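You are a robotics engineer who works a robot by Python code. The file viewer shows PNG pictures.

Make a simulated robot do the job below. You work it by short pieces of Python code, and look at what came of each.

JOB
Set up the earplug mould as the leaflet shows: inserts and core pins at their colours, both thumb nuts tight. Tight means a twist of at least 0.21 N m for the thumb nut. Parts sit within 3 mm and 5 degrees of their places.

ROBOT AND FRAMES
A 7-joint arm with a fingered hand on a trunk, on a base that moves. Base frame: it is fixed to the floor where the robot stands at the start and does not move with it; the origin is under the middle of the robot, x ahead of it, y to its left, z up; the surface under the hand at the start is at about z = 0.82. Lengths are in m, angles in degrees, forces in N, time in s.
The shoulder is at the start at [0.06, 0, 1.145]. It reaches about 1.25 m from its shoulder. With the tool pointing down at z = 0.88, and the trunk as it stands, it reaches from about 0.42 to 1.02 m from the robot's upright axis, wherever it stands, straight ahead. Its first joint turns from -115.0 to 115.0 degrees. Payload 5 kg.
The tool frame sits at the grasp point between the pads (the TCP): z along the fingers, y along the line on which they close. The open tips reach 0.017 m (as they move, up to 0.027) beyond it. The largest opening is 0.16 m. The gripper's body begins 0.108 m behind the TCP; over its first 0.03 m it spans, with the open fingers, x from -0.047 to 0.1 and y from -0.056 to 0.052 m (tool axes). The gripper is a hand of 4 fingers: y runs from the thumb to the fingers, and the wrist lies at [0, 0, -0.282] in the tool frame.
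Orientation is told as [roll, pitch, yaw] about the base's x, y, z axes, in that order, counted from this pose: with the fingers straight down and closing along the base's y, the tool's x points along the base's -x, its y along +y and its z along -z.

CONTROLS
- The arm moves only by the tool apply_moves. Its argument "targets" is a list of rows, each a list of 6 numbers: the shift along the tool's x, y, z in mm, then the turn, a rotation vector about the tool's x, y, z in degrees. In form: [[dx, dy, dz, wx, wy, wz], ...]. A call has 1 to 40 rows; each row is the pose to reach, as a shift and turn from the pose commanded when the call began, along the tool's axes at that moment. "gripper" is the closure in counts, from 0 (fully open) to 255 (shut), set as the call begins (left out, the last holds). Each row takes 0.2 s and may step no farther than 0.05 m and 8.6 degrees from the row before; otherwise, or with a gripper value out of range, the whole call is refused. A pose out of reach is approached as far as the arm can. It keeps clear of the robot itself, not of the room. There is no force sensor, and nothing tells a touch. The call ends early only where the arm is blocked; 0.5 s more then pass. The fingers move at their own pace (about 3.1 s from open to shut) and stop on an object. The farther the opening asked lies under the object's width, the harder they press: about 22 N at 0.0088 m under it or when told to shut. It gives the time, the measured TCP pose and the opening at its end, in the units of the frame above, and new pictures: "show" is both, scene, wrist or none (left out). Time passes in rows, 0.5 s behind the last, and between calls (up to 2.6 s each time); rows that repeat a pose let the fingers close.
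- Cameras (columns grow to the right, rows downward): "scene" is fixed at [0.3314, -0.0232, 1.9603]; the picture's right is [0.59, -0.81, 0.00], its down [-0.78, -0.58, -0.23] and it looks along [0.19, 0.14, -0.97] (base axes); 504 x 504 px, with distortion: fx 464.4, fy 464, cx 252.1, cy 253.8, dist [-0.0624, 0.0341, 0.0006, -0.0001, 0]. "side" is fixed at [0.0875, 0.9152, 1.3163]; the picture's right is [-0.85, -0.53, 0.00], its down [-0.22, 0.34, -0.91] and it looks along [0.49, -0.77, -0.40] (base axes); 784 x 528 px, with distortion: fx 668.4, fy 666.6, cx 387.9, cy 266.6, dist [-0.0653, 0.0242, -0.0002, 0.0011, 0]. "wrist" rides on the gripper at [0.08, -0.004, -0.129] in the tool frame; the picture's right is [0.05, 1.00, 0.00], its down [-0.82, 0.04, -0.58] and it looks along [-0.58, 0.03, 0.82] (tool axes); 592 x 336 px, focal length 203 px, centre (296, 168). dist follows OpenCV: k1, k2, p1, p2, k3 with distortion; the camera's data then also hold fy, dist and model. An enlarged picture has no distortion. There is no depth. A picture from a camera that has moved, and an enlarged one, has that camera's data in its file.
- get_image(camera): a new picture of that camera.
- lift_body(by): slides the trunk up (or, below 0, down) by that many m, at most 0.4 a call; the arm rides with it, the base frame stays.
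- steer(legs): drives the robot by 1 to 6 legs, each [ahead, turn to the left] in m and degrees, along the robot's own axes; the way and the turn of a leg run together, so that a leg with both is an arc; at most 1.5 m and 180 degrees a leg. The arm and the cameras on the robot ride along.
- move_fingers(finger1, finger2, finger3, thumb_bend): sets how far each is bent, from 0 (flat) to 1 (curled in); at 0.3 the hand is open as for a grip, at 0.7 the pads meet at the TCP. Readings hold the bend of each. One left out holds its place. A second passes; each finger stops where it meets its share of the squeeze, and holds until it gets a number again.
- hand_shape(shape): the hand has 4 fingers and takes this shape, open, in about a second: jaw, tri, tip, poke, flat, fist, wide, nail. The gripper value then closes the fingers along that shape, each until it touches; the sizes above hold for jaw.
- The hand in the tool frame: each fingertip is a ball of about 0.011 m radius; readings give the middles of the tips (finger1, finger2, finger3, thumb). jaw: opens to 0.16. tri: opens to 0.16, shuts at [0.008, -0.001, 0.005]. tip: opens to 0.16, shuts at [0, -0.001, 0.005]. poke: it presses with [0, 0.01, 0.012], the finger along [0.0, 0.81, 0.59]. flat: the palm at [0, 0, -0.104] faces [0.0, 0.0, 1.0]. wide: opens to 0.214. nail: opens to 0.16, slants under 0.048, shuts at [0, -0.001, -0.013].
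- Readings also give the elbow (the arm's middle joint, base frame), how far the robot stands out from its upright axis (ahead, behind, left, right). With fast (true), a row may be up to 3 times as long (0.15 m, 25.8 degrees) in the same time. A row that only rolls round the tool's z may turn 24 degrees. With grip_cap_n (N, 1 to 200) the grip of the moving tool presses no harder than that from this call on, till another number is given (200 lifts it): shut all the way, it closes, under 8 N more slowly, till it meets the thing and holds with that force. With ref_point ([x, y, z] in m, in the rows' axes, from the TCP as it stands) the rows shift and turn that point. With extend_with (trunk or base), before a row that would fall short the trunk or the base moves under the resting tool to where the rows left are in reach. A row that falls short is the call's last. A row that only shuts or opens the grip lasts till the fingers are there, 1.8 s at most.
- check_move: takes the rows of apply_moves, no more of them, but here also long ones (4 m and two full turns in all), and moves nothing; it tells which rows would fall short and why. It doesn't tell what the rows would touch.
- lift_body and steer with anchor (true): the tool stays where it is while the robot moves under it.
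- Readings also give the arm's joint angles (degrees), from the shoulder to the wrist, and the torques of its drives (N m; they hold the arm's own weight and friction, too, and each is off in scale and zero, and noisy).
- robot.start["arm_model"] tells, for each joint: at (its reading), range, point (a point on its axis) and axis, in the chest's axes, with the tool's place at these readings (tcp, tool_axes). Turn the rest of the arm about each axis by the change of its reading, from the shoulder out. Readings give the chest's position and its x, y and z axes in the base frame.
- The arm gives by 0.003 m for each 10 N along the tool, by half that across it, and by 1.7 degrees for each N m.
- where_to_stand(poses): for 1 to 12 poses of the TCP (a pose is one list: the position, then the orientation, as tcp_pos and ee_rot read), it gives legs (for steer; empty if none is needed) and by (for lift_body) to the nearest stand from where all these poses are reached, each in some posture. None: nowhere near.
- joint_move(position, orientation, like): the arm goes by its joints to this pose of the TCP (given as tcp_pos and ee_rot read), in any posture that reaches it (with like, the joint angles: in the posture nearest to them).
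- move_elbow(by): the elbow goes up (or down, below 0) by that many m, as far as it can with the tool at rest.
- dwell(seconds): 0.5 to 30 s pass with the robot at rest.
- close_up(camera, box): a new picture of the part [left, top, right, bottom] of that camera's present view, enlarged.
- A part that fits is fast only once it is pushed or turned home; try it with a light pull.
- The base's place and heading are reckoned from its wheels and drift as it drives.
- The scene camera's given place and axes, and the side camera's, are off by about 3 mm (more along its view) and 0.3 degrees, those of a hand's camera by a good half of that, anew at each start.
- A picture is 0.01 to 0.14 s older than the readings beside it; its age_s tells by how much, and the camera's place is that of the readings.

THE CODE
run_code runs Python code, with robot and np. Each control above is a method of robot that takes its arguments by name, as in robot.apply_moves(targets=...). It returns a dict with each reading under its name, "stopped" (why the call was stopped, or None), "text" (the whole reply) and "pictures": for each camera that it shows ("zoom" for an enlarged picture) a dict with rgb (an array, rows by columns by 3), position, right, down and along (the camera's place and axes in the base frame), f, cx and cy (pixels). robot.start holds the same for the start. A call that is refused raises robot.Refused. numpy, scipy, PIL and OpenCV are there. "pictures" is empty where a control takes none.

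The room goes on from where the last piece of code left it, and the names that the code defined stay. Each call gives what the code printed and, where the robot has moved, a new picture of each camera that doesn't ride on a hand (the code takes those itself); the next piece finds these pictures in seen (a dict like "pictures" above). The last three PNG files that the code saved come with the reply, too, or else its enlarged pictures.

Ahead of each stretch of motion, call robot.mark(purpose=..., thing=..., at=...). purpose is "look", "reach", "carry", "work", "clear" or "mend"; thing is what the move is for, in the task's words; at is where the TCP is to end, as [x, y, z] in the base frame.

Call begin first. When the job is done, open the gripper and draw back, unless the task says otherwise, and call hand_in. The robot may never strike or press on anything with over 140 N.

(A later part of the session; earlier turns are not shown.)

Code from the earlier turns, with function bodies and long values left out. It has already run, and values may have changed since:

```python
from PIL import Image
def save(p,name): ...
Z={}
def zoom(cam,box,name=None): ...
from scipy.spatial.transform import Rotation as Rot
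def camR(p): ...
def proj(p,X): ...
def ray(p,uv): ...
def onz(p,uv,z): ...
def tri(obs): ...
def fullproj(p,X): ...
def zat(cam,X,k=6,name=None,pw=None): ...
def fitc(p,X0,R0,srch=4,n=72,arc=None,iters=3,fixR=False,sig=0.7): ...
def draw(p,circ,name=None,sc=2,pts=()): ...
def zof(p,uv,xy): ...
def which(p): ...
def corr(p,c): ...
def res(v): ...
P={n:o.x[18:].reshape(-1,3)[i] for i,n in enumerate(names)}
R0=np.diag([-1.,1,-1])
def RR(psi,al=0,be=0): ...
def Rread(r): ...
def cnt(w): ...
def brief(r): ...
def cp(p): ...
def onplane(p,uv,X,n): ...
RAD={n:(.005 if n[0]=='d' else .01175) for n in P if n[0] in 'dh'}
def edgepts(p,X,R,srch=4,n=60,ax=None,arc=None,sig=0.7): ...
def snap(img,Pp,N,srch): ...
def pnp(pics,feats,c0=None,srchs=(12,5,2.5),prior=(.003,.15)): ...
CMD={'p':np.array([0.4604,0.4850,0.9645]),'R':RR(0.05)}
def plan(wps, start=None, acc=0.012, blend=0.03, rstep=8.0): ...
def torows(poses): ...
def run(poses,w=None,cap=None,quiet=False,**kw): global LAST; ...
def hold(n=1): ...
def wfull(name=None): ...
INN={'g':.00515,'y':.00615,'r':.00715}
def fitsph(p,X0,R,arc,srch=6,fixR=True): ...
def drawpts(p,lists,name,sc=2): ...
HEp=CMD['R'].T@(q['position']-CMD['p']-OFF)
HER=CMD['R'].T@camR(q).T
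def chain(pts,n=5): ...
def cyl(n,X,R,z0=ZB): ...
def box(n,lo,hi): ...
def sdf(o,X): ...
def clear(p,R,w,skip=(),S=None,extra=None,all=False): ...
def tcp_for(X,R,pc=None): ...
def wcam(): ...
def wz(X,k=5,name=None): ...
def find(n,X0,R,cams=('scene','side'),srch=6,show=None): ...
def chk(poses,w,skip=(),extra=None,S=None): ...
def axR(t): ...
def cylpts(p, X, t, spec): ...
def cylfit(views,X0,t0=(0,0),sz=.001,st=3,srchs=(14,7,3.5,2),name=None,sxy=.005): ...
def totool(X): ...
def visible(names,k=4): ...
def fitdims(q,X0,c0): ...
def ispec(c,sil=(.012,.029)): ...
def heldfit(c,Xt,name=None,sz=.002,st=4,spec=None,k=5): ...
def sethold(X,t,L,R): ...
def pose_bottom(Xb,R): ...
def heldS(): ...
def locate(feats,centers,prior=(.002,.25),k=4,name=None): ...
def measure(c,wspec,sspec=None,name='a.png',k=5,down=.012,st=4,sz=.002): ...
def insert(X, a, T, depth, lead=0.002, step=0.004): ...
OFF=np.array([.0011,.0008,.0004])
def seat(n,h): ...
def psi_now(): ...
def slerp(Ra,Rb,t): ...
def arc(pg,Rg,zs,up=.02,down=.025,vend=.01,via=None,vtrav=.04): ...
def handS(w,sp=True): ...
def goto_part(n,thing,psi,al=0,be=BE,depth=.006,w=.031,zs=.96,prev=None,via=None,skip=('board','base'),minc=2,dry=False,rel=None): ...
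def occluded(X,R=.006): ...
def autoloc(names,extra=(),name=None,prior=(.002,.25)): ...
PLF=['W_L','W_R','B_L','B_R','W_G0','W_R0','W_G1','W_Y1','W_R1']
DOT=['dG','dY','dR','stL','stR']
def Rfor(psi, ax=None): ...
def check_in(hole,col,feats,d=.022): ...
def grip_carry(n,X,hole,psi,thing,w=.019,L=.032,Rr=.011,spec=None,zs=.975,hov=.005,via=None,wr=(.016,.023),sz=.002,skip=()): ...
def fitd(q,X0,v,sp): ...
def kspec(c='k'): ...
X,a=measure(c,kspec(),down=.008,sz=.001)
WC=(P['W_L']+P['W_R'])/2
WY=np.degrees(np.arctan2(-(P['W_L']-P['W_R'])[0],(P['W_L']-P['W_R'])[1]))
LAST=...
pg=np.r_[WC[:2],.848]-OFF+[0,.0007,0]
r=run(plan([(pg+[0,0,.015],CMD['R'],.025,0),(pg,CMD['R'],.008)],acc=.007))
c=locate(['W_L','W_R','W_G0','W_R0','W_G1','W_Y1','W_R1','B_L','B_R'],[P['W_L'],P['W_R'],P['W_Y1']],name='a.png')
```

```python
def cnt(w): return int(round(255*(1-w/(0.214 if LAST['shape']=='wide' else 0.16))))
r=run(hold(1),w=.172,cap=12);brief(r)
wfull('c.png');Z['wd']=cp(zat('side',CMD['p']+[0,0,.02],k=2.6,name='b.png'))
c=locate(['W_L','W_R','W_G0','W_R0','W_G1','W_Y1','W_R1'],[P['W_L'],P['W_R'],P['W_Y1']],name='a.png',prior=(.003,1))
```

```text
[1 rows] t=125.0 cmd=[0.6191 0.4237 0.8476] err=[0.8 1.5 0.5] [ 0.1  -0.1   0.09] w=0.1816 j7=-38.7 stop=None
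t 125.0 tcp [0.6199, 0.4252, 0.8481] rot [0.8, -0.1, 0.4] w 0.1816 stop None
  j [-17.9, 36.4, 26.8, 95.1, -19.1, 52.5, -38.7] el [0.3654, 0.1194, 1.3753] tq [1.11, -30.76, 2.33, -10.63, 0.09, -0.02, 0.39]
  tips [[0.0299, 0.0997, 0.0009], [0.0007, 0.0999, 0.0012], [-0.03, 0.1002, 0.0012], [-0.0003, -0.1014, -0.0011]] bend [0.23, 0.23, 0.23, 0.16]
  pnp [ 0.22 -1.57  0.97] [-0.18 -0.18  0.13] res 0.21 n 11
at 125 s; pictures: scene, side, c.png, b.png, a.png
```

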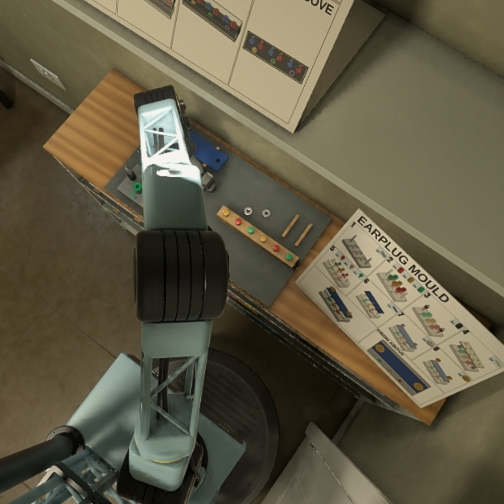

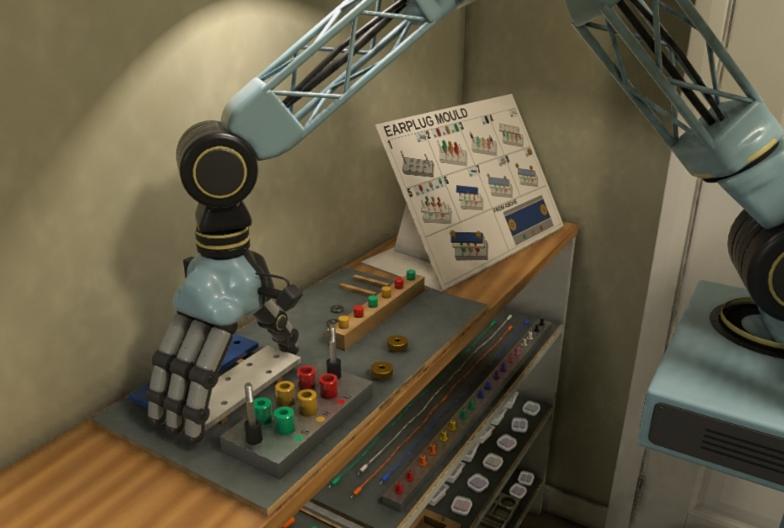

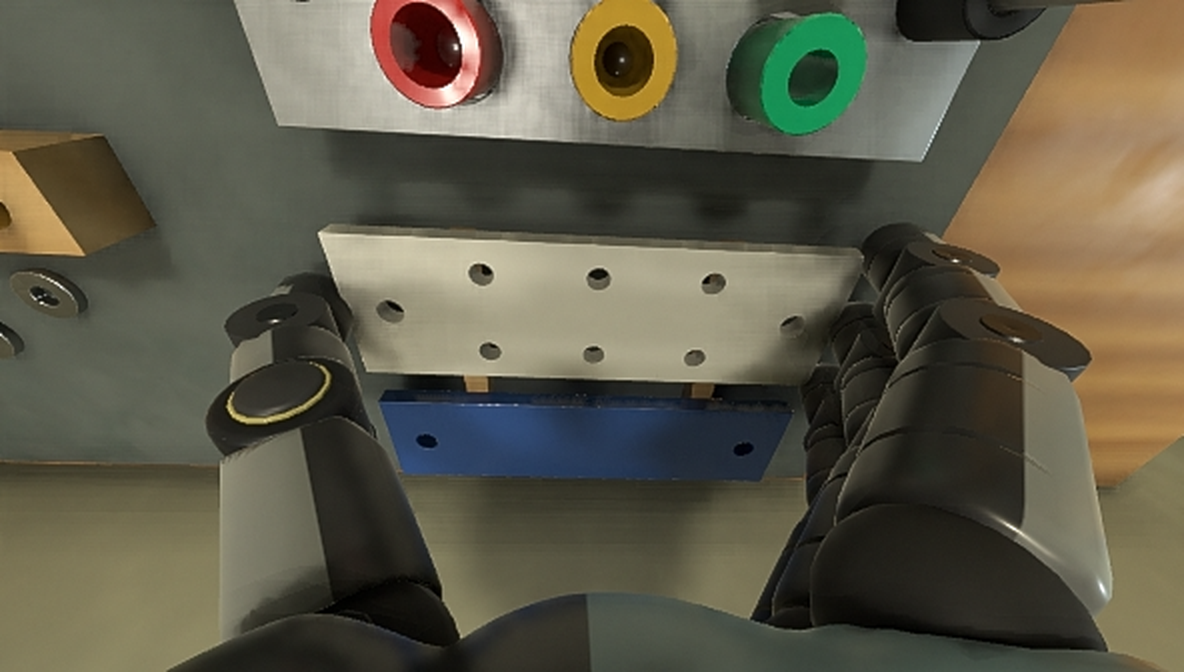

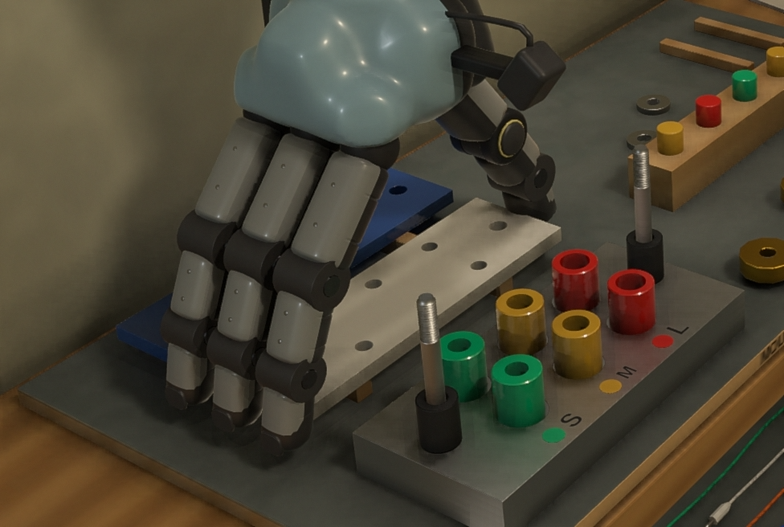

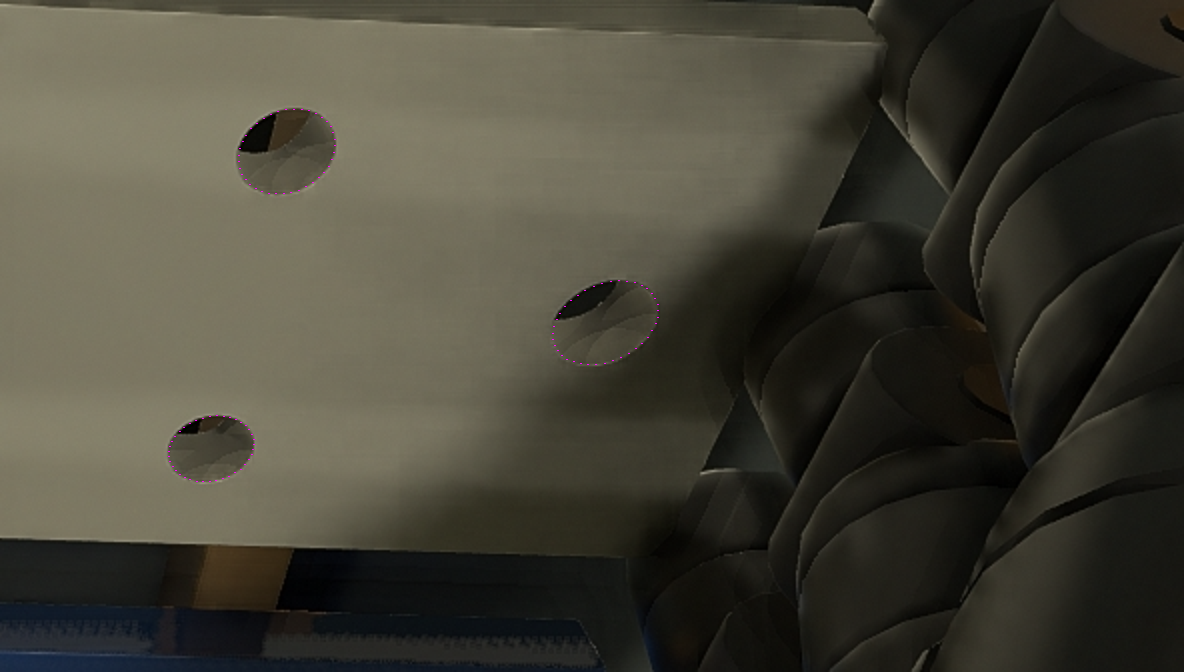

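```python
WLOC={'L':((0,.074,0),.00475),'R':((0,-.074,0),.00475)}
for i,x in enumerate((-.0165,.0165)):
    for cn,y in zip('GYR',(.04,0,-.04)):WLOC[cn+str(i)]=((x,y,0),.00415)
def Rz(d):return Rot.from_euler('z',d,degrees=True).as_matrix()
PT={}
def platefit(loc,Xw,yaw,prior=(.003,1.5),name='a.png',ctr=None):
    f=[(Xw+Rz(yaw)@np.array(v[0]),v[1]) for v in loc.values()]
    pics=[wz(Xw+Rz(yaw)@np.array(v),k=4) for v in (ctr or [(0,.055,0),(0,-.055,0),(0,0,0)])]
    c,e,n=pnp(pics,f,srchs=(16,8,4,2),prior=prior);q=corr(pics[0],c)
    PT['p']=HEp+HER@camR(q)@(Xw-q['position']);PT['R']=HER@camR(q)@Rz(yaw)
    print('  plate in tool',(PT['p']*1e3).round(2),Rot.from_matrix(R0.T@PT['R']).as_euler('xyz',degrees=True).round(2),'res',round(e,2),n)
    if name:
        M=Image.new('RGB',(1184,672))
        for i,p in enumerate(pics[:4]):M.paste(draw(corr(p,c),f,sc=1),((i%2)*592,(i//2)*336))
        M.save(name)
def plate_pred():
    X=CMD['p']+OFF+CMD['R']@PT['p'];y=(CMD['R']@PT['R'])[:,1];return X,np.degrees(np.arctan2(-y[0],y[1]))
platefit(WLOC,WC,WY,name=None)
robot.mark(purpose='carry',thing='white plate',at=[.5246,.4249,.90])
r=run(plan([(CMD['p']+[0,0,.018],CMD['R'],.007)],acc=.004));brief(r)
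platefit(WLOC,*plate_pred())
zat('side',CMD['p']+[0,0,.0],k=3,name='b.png');
```

```text
plate in tool [ 0.57  1.14 -2.49] [-0.57  0.09 -0.15] res 0.21 15
[5 rows] t=126.5 cmd=[0.6191 0.4237 0.8656] err=[ 0.9 -1.  -0.9] [ 0.1  -0.1   0.09] w=0.1816 j7=-39.2 stop=None
t 126.5 tcp [0.62, 0.4227, 0.8647] rot [0.8, -0.1, 0.4] w 0.1816 stop None
  j [-17.6, 35.4, 27.2, 94.5, -18.5, 54.1, -39.2] el [0.3585, 0.1135, 1.3778] tq [1.42, -32.41, 3.07, -11.9, 0.14, 0.12, 0.33]
  tips [[0.0299, 0.0997, 0.0009], [0.0007, 0.0999, 0.0012], [-0.03, 0.0989, 0.0012], [0.0003, -0.0998, -0.0017]] bend [0.23, 0.23, 0.23, 0.15]
  plate in tool [ 0.56  1.22 -1.78] [-0.66 -0.25 -0.15] res 0.22 16
at 126 s; pictures: scene, side, a.png, b.png
```

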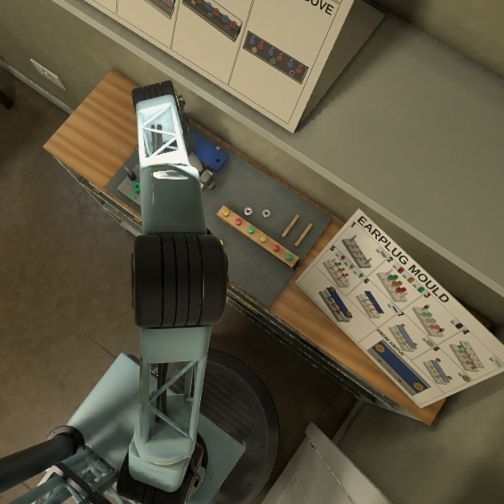

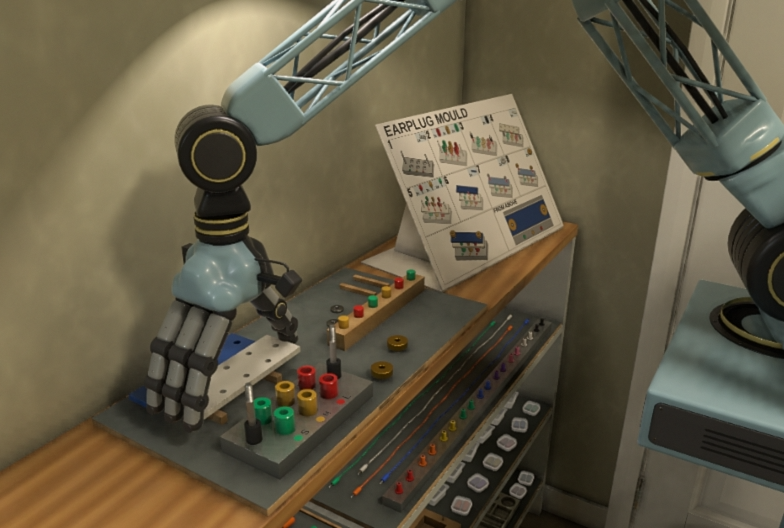

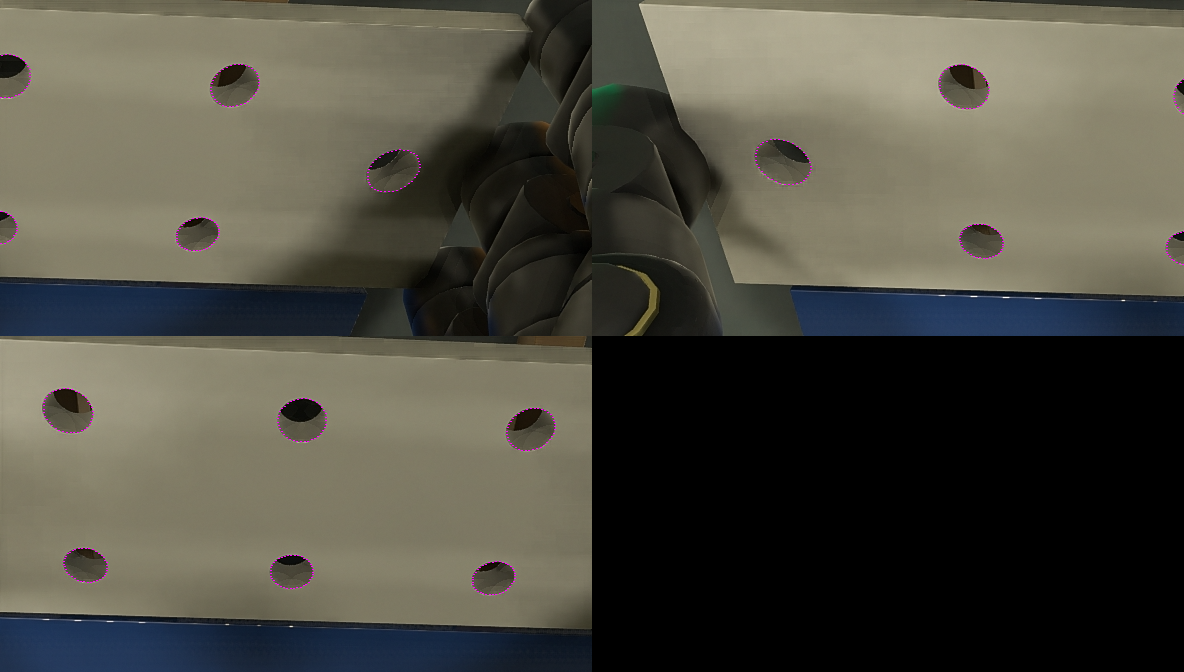

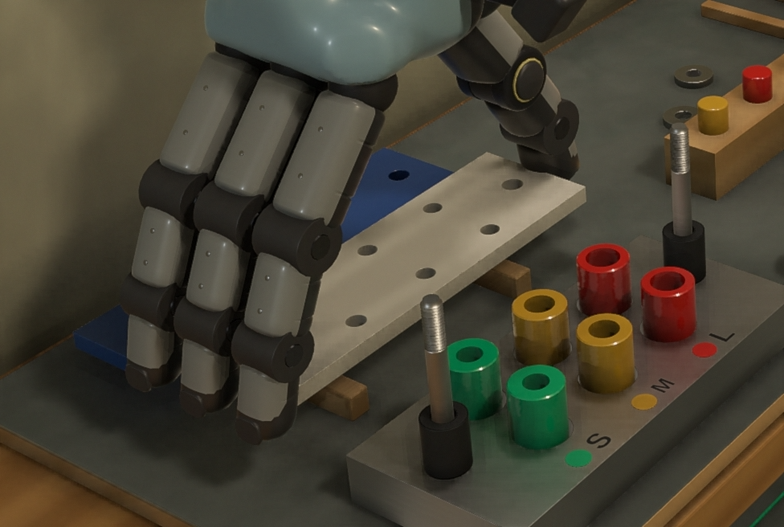

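```python
SC=(P['stL']+P['stR'])/2;SY=np.degrees(np.arctan2(-(P['stL']-P['stR'])[0],(P['stL']-P['stR'])[1]));print(SC,SY)
def plate_pose(X,yaw):
    R=Rz(yaw)@PT['R'].T;return np.array(X)-R@PT['p']-OFF,R
ph,Rp=plate_pose(SC+[0,0,.012],SY);p0=CMD['p']
ps=plan([([p0[0],p0[1],ph[2]+.012],Rp,.025,.03),(ph+[0,0,.012],Rp,.025,.01),(ph,Rp,.008)],acc=.006)
for p,R in ps:print(p)
r=run(ps);brief(r);wfull('c.png')
platefit(WLOC,*plate_pred())
print([(n,fullproj(wcam(),P[n]).round()*2) for n in visible([n for n in RAD])])
```

```text
[0.5246 0.4249 0.9261] 0.2879547160393345
[0.6191 0.4237 0.8682]
[0.6191 0.4237 0.876 ]
[0.6191 0.4237 0.8889]
[0.6191 0.4237 0.907 ]
[0.6177 0.4237 0.9295]
[0.6027 0.4236 0.9459]
[0.5796 0.4234 0.9479]
[0.5586 0.4232 0.9479]
[0.5427 0.4231 0.9479]
[0.532  0.423  0.9478]
[0.5252 0.4229 0.9452]
[0.5241 0.4229 0.9385]
[0.5241 0.4229 0.9359]
[13 rows] t=129.4 cmd=[0.5241 0.4229 0.9359] err=[ 0.7 -0.  -0.3] [-0.06 -0.05  0.06] w=0.1816 j7=-36.4 stop=None
t 129.4 tcp [0.5248, 0.4229, 0.9356] rot [0.6, 0.2, 0.5] w 0.1816 stop None
  j [-18.1, 24.2, 30.5, 103.0, -13.8, 56.4, -36.4] el [0.2837, 0.0965, 1.4366] tq [2.33, -27.11, 2.13, -12.65, 0.22, 0.12, 0.39]
  tips [[0.0299, 0.0997, 0.0009], [0.0007, 0.0999, 0.0012], [-0.03, 0.0989, 0.0012], [0.0003, -0.0998, -0.0017]] bend [0.23, 0.23, 0.24, 0.15]
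  plate in tool [ 0.51  1.24 -1.63] [-0.72 -0.39 -0.17] res 0.24 16
[('dG', array([690., 162.])), ('dY', array([610., 158.])), ('dR', array([526., 152.])), ('hG0', array([670., 206.])), ('hY0', array([594., 204.])), ('hR0', array([516., 200.])), ('hG1', array([662., 264.])), ('hY1', array([590., 262.])), ('hR1', array([520., 260.])), ('W_L', array([690., 372.])), ('W_R', array([472., 364.])), ('B_L', array([676., 440.])), ('B_R', array([486., 436.])), ('W_G0', array([644., 350.])), ('W_R0', array([522., 346.])), ('W_G1', array([638., 388.])), ('W_Y1', array([582., 386.])), ('W_R1', array([524., 384.])), ('gA', array([668., 284.])), ('gB', array([680., 222.])), ('rA', array([514., 278.])), ('rB', array([510., 214.])), ('yA', array([592., 280.])), ('yB', array([596., 218.])), ('stL', array([780., 308.])), ('stR', array([404., 294.])), ('w1', array([278., 354.])), ('w2', array([232., 378.])), ('pY1', array([272., 332.])), ('pR1', array([202., 330.])), ('pG1', array([132., 328.])), ('pY2', array([ 60., 326.])), ('n1', array([324., 152.])), ('n2', array([194., 184.]))]
at 129 s; pictures: scene, side, c.png, a.png
```

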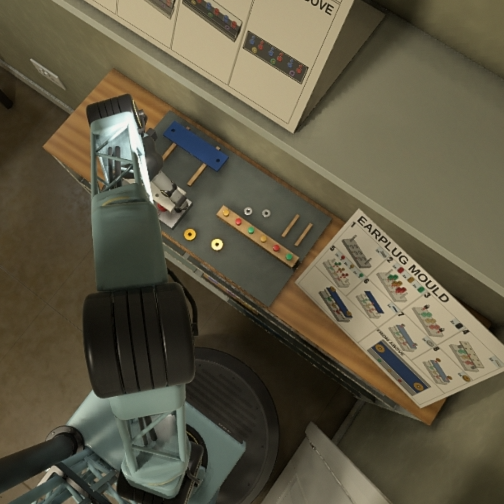

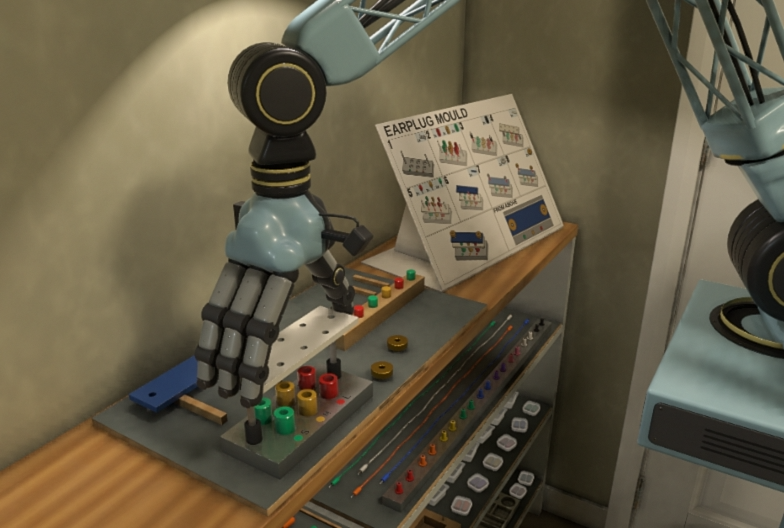

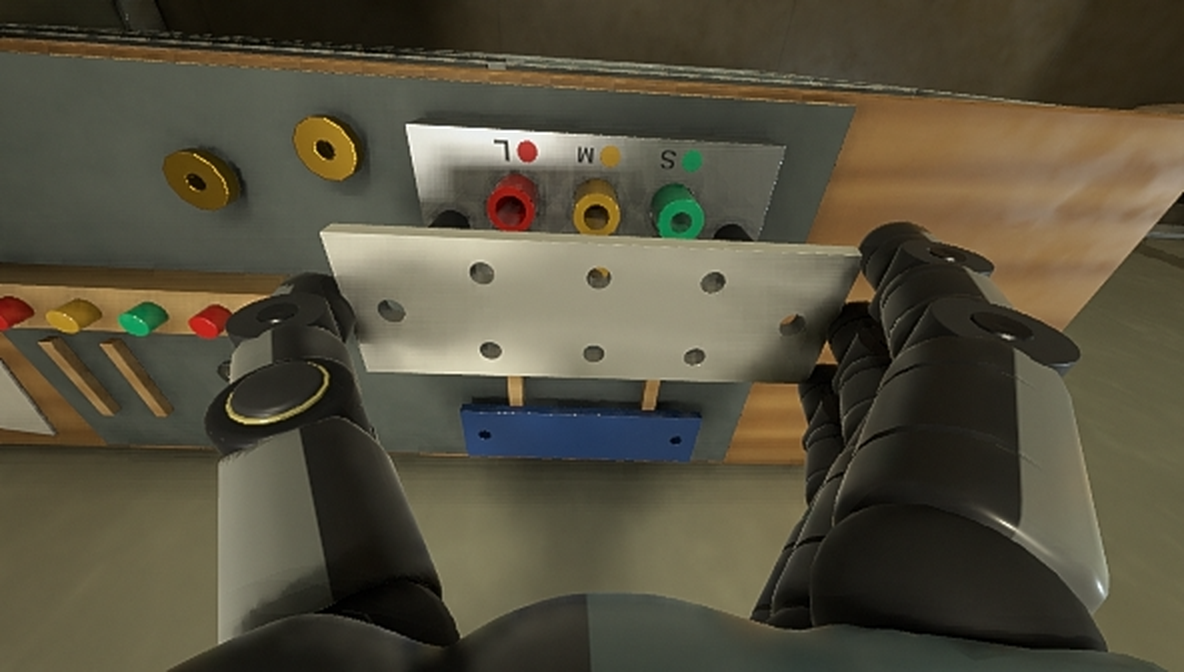

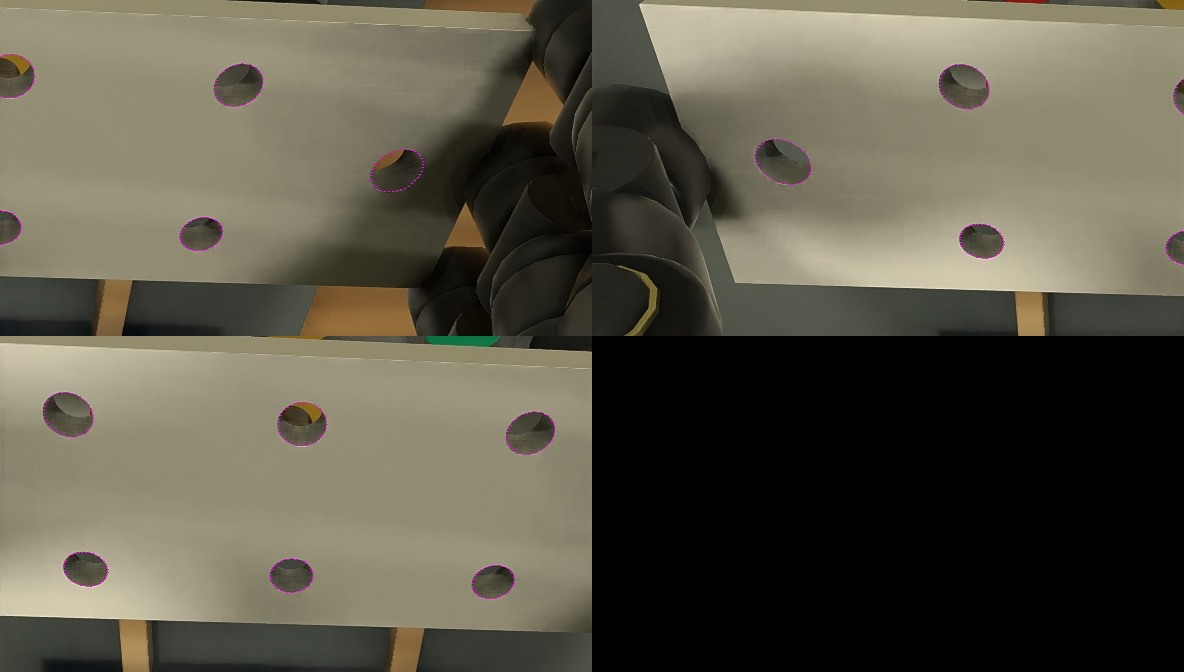

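```python
for n,xy in dict(gA=(541.59,465.5),gB=(508.89,465.25),yA=(541.11,425.18),yB=(508.54,425.03),rA=(540.96,385.21),rB=(507.79,385.04)).items():P[n]=np.r_[np.array(xy)/1e3,.8757]
def plate_world(c):
    v=corr(wcam(),c);Rt=camR(v).T@HER.T;o=v['position']-Rt@HEp
    X=o+Rt@PT['p'];R=Rt@PT['R'];print('  plate',(X*1e3).round(2),Rot.from_matrix(R).as_euler('xyz',degrees=True).round(2))
    for n,y in(('stL',.074),('stR',-.074)):print('   hole-stud',n,((X+R@[0,y,0]-P[n])*1e3).round(2))
    return X,R
FE=['dG','dY','dR','B_L','B_R','n1','n2','pR1','pG1','pY2']+[(P[n],INN[n[0]]) for n in ['gB','yB','rB']]
c=locate(FE,[P['yB'],P['B_L'],P['B_R'],P['n1'],P['pG1']],name='b.png')
Xp,Rw=plate_world(c)
ps_=cp(zat('side',Xp+[0,-.03,0]))
for n in ['R','R0','R1','Y0','Y1']:
    X0=Xp+Rw@np.array(WLOC[n][0]);Xf,Rf,uv,e=fitc(ps_,X0,WLOC[n][1],srch=4);print(n,((Xf-X0)*1e3).round(2),round(Rf*1e3,2),round(e,2))
save(ps_,'a.png')
```

```text
pnp [ 0.47  0.49 -0.14] [-0.34 -0.01  0.18] res 0.2 n 13
  plate [525.15 424.94 937.75] [-0.4  -0.15  0.45]
   hole-stud stL [ 0.31  0.03 11.18]
   hole-stud stR [ 0.72  0.01 12.17]
R [ 0.18 -0.11  0.  ] 4.74 0.13
R0 [ 0.3  -0.28  0.  ] 4.19 0.14
R1 [ 0.25 -0.16  0.  ] 4.19 0.12
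Y0 [ 0.34 -0.31  0.  ] 4.2 0.14
Y1 [ 0.25 -0.18  0.  ] 4.19 0.12
at 129 s; pictures: b.png, a.png
```

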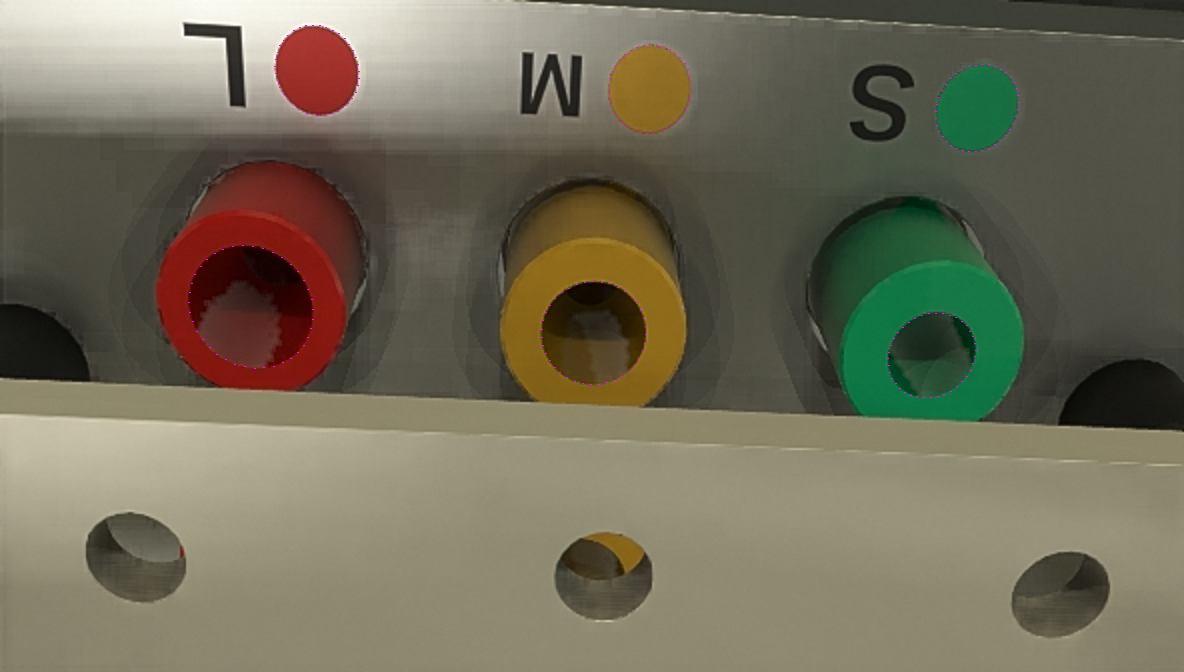

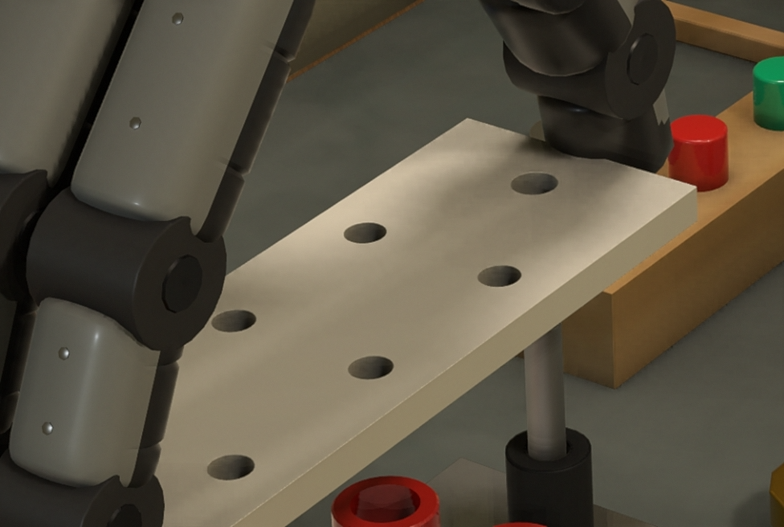

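```python
pz=cp(zat('side',CMD['p']+[0,0,.035],k=3.2,name='a.png'))
T=CMD['p']+OFF;Rc=CMD['R']
print('tDIP',Rc.T@(onplane(ps_,(641,58),T+Rc@[.015,0,0],Rc[:,0])-T),'fPIP',Rc.T@(onplane(ps_,(181,283),T+Rc@[.045,0,0],Rc[:,0])-T))
L=[proj(pz,np.array([P[n]*[1,1,0]+[0,0,z] for z in np.arange(.94,.995,.005)])) for n in('stL','stR')]
drawpts(pz,L,'a.png');
```

```text
tDIP [ 0.015  -0.0899 -0.028 ] fPIP [ 0.045   0.081  -0.0651]
at 129 s; pictures: a.png
```

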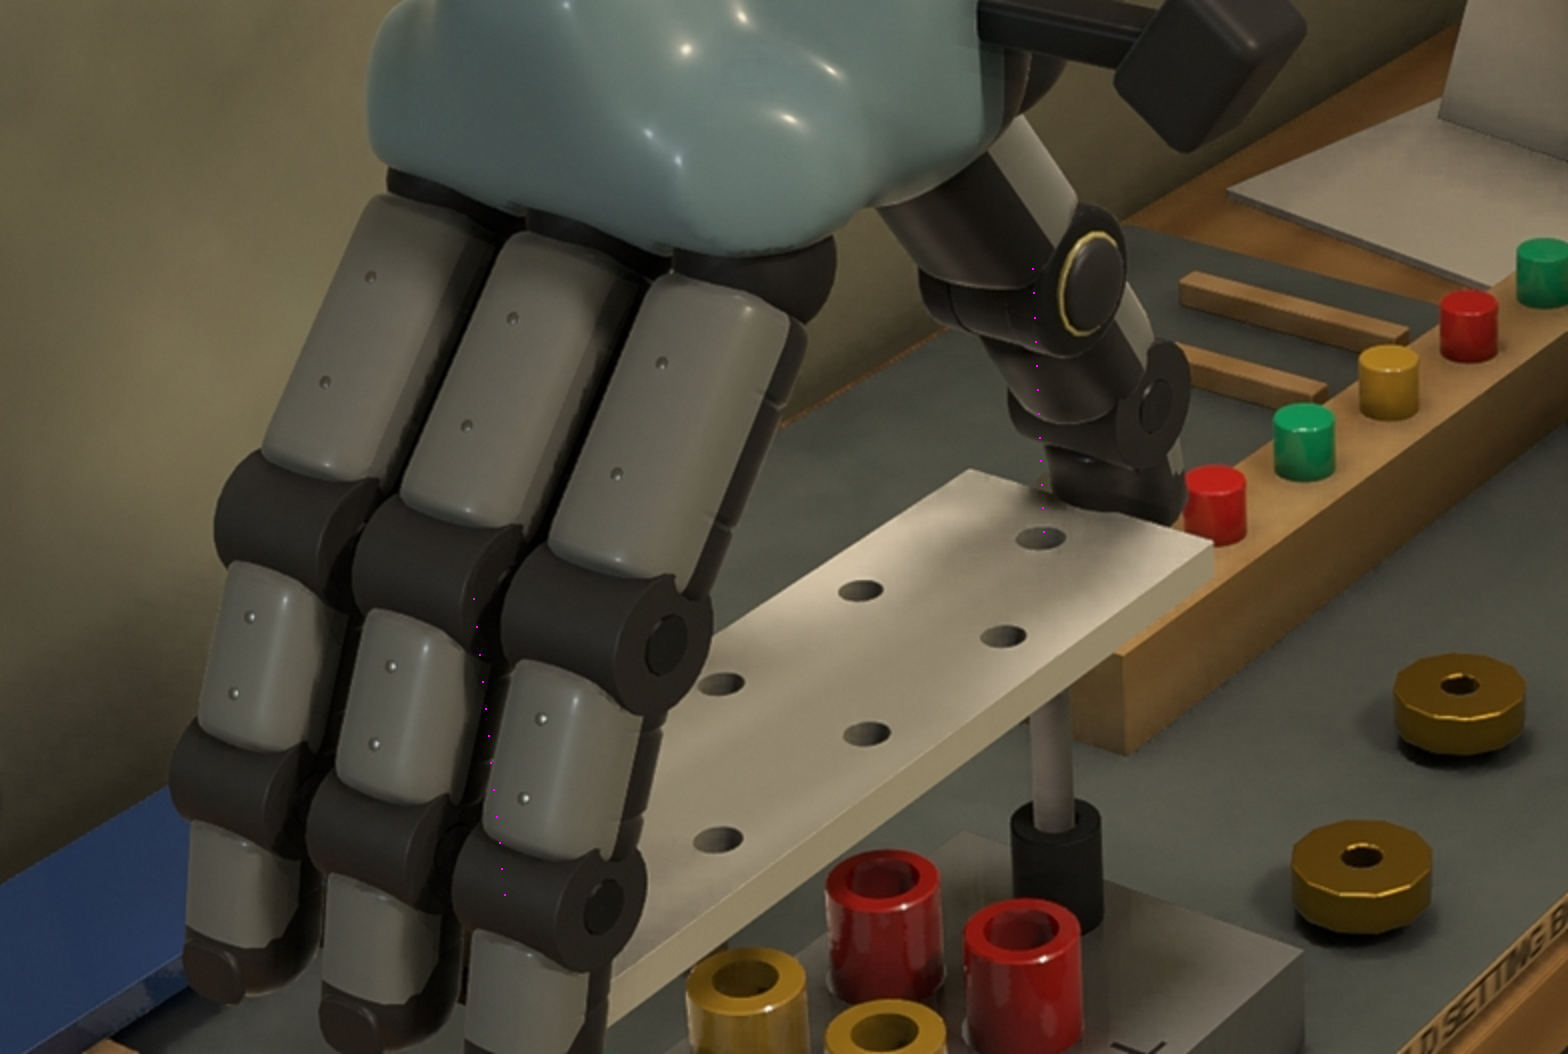

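```python
def plate_move(Xp,Rw,Xt,yaw,lead=.002,step=.005,ztop=None):
    dR=Rz(yaw)@Rw.T;R=dR@CMD['R'];rel=CMD['p']+OFF-Xp;p1=CMD['p']+(dR@rel-rel)+(np.array(Xt)-Xp)
    w=[(p1,R,step)]
    if ztop is not None:w=[(np.r_[p1[:2],p1[2]+ztop-Xt[2]],R,step,.001)]+w
    return plan(w,acc=.003)
r=run(plate_move(Xp,Rw,np.r_[SC[:2],.923],SY,ztop=.936))
platefit(WLOC,*plate_pred())
c=locate(FE,[P['yB'],P['B_L'],P['B_R'],P['n1'],P['pG1']])
Xp,Rw=plate_world(c)
```

```text
[5 rows] t=130.6 cmd=[0.5236 0.4229 0.9211] err=[ 0.5  0.5 -1.2] [-0.16  0.2   0.22] w=0.1816 j7=-36.4 stop=None
  plate in tool [ 0.53  1.26 -1.64] [-0.75 -0.37 -0.18] res 0.23 16
  pnp [ 1.26 -0.48  0.76] [-0.38  0.19  0.36] res 0.2 n 13
  plate [524.93 424.13 923.63] [-0.06  0.23  0.45]
   hole-stud stL [ 0.09 -0.77 -2.51]
   hole-stud stR [ 0.51 -0.8  -2.39]
at 131 s; pictures: scene, side, a.png
```

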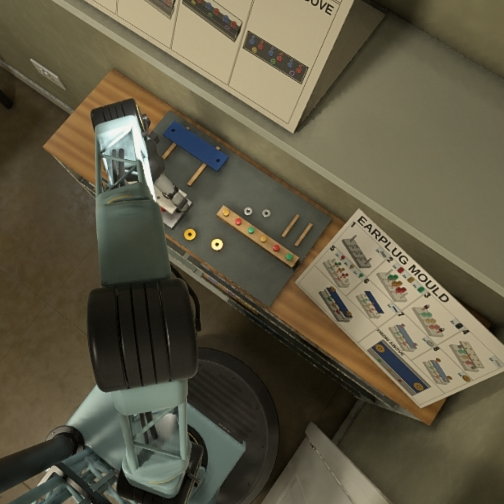

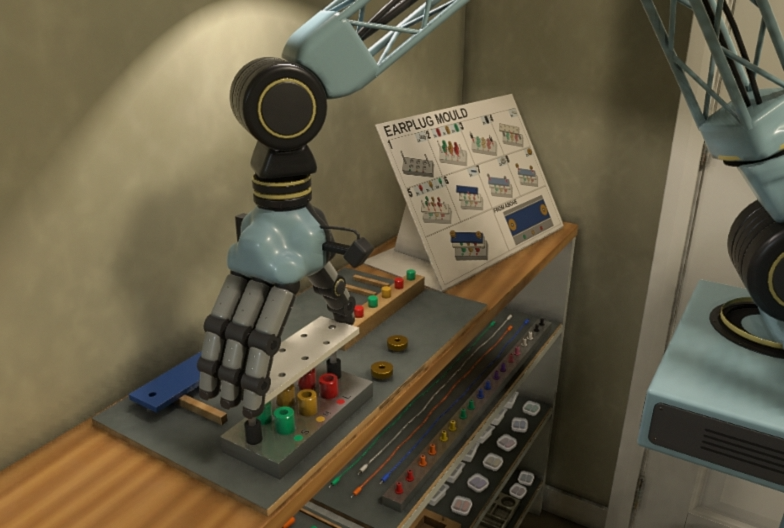

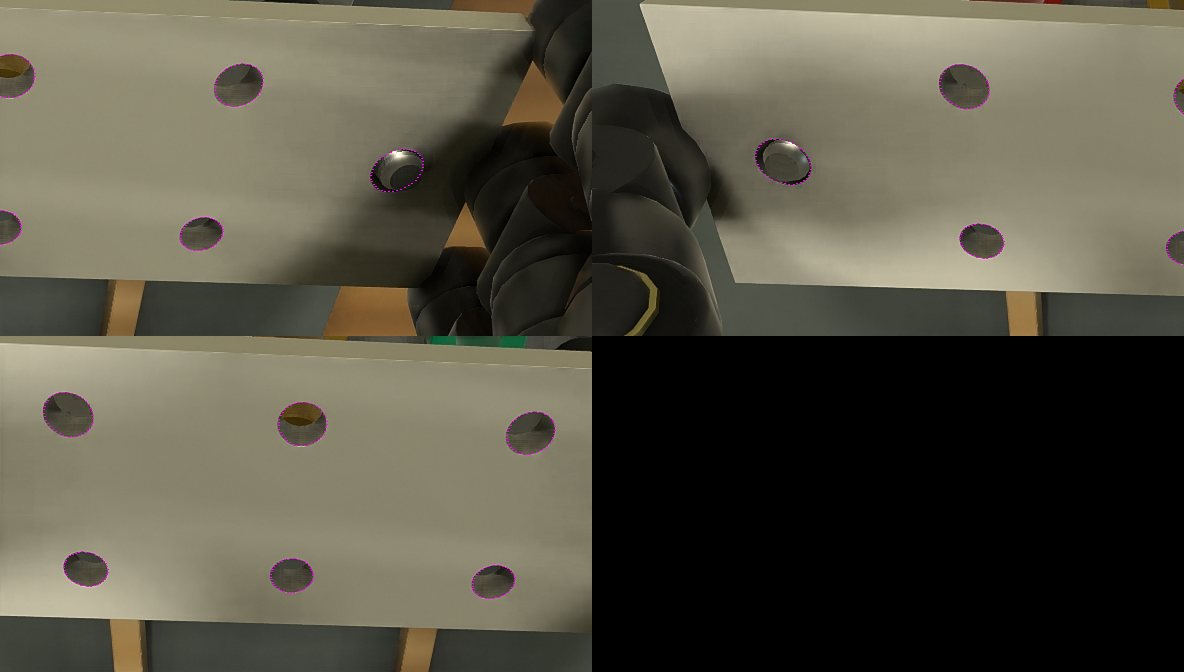

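```python
r=run(plan([(CMD['p']+[-.0003,.0003,-.020],CMD['R'],.006)],acc=.004));brief(r)
platefit(WLOC,*plate_pred(),name=None)
c=locate(FE,[P['yB'],P['B_L'],P['B_R'],P['n1'],P['pG1']])
Xp,Rw=plate_world(c)
wz(P['stR'],k=4,name='a.png');zat('side',P['stR'],name='b.png');
```

```text
[5 rows] t=131.9 cmd=[0.5233 0.4232 0.9011] err=[ 0.4 -0.3 -1. ] [-0.16  0.2   0.22] w=0.1828 j7=-35.6 stop=None
t 131.9 tcp [0.5237, 0.4229, 0.9001] rot [0.9, 0.6, 0.5] w 0.1828 stop None
  j [-18.5, 26.2, 29.9, 105.0, -14.8, 52.6, -35.6] el [0.2941, 0.0991, 1.4275] tq [0.47, -27.53, 1.72, -11.96, 0.25, 0.08, 0.49]
  tips [[0.0299, 0.1004, -0.0004], [0.0001, 0.0989, 0.0009], [-0.03, 0.0989, 0.0012], [0.0003, -0.0998, -0.0017]] bend [0.23, 0.24, 0.24, 0.14]
  plate in tool [ 0.55  1.12 -1.8 ] [-0.72  0.7  -0.22] res 0.24 16
  pnp [ 0.88 -0.32  0.48] [-0.36  0.15  0.34] res 0.19 n 11
  plate [524.32 424.46 903.56] [-0.02  1.26  0.4 ]
   hole-stud stL [ -0.46  -0.45 -22.52]
   hole-stud stR [ -0.17  -0.47 -22.52]
at 132 s; pictures: scene, side, a.png, b.png
```

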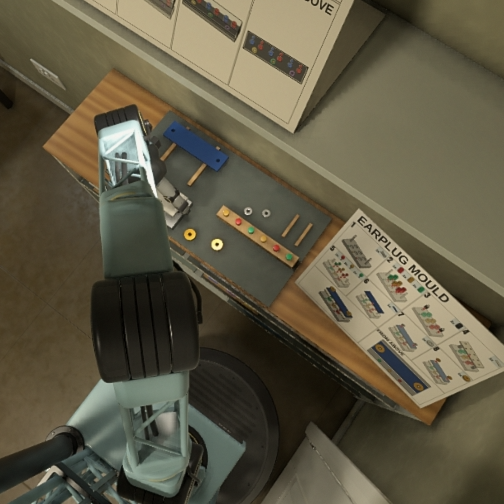

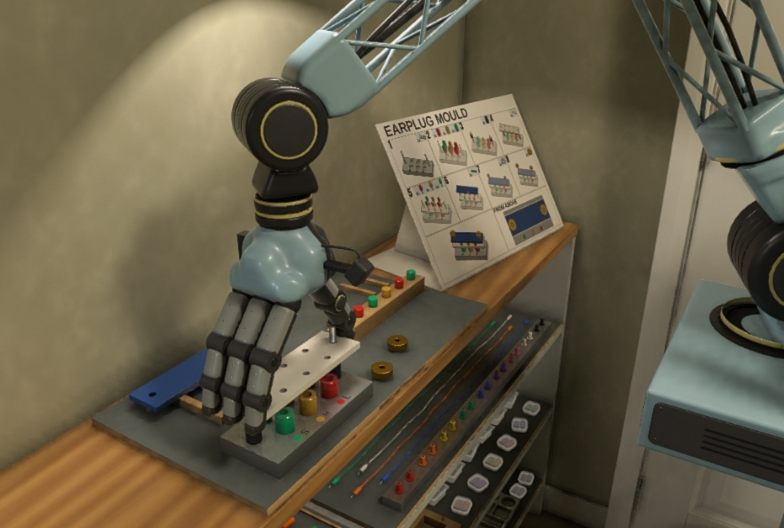

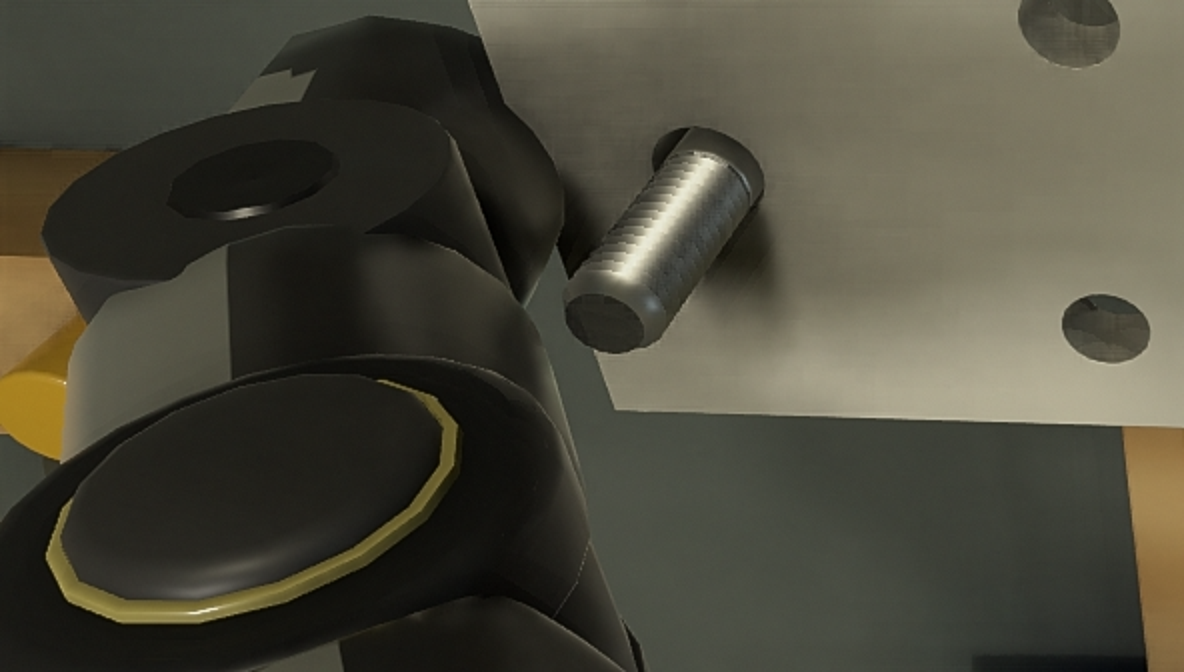

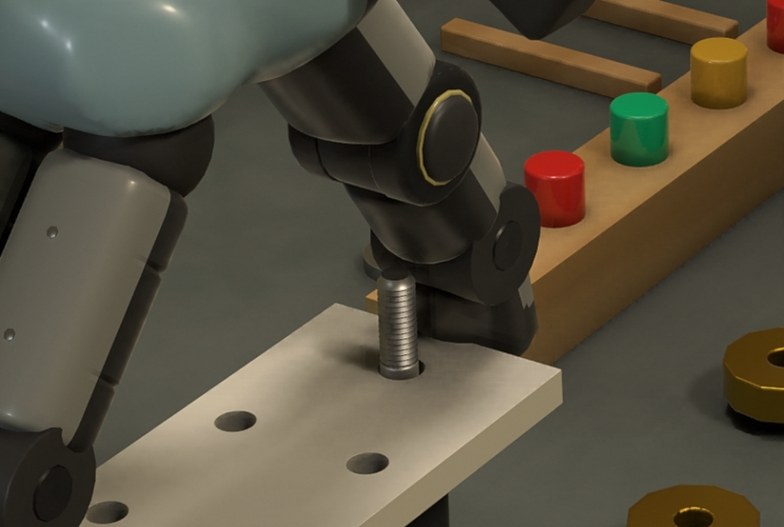

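```python
robot.mark(purpose='clear',thing='white plate',at=list(CMD['p']+[0,0,.06]))
r=run(hold(1),w=.198);brief(r)
c=locate(FE[:10],[P['dY'],P['B_L'],P['B_R'],P['n1'],P['pG1']])
platefit(WLOC,np.r_[SC[:2],.8837],SY,prior=(.003,2),name='b.png');Xp,Rw=plate_world(c)
zat('side',SC-[0,0,.05],k=4,name='a.png');
```

```text
[1 rows] t=133.6 cmd=[0.5233 0.4232 0.9011] err=[ 0.3 -0.3 -0.5] [-0.16  0.1   0.22] w=0.1978 j7=-35.7 stop=None
t 133.6 tcp [0.5236, 0.4229, 0.9006] rot [0.9, 0.5, 0.5] w 0.1978 stop None
  j [-18.5, 26.2, 29.9, 105.0, -14.8, 52.6, -35.7] el [0.2941, 0.0991, 1.4275] tq [1.7, -25.96, 1.1, -12.3, -0.05, -0.1, 0.46]
  tips [[0.0289, 0.1092, -0.0057], [-0.0003, 0.1095, -0.007], [-0.0299, 0.1094, -0.0073], [0.0002, -0.1115, -0.0083]] bend [0.16, 0.16, 0.16, 0.0]
  pnp [ 0.48 -0.51  0.44] [-0.33  0.1   0.34] res 0.2 n 9
  plate in tool [ 0.33  0.93 18.29] [-0.78 -0.62 -0.36] res 0.21 16
  plate [524.07 424.39 883.5 ] [-0.05 -0.12  0.25]
   hole-stud stL [ -0.52  -0.51 -42.62]
   hole-stud stR [ -0.61  -0.54 -42.53]
at 134 s; pictures: scene, side, b.png, a.png
```

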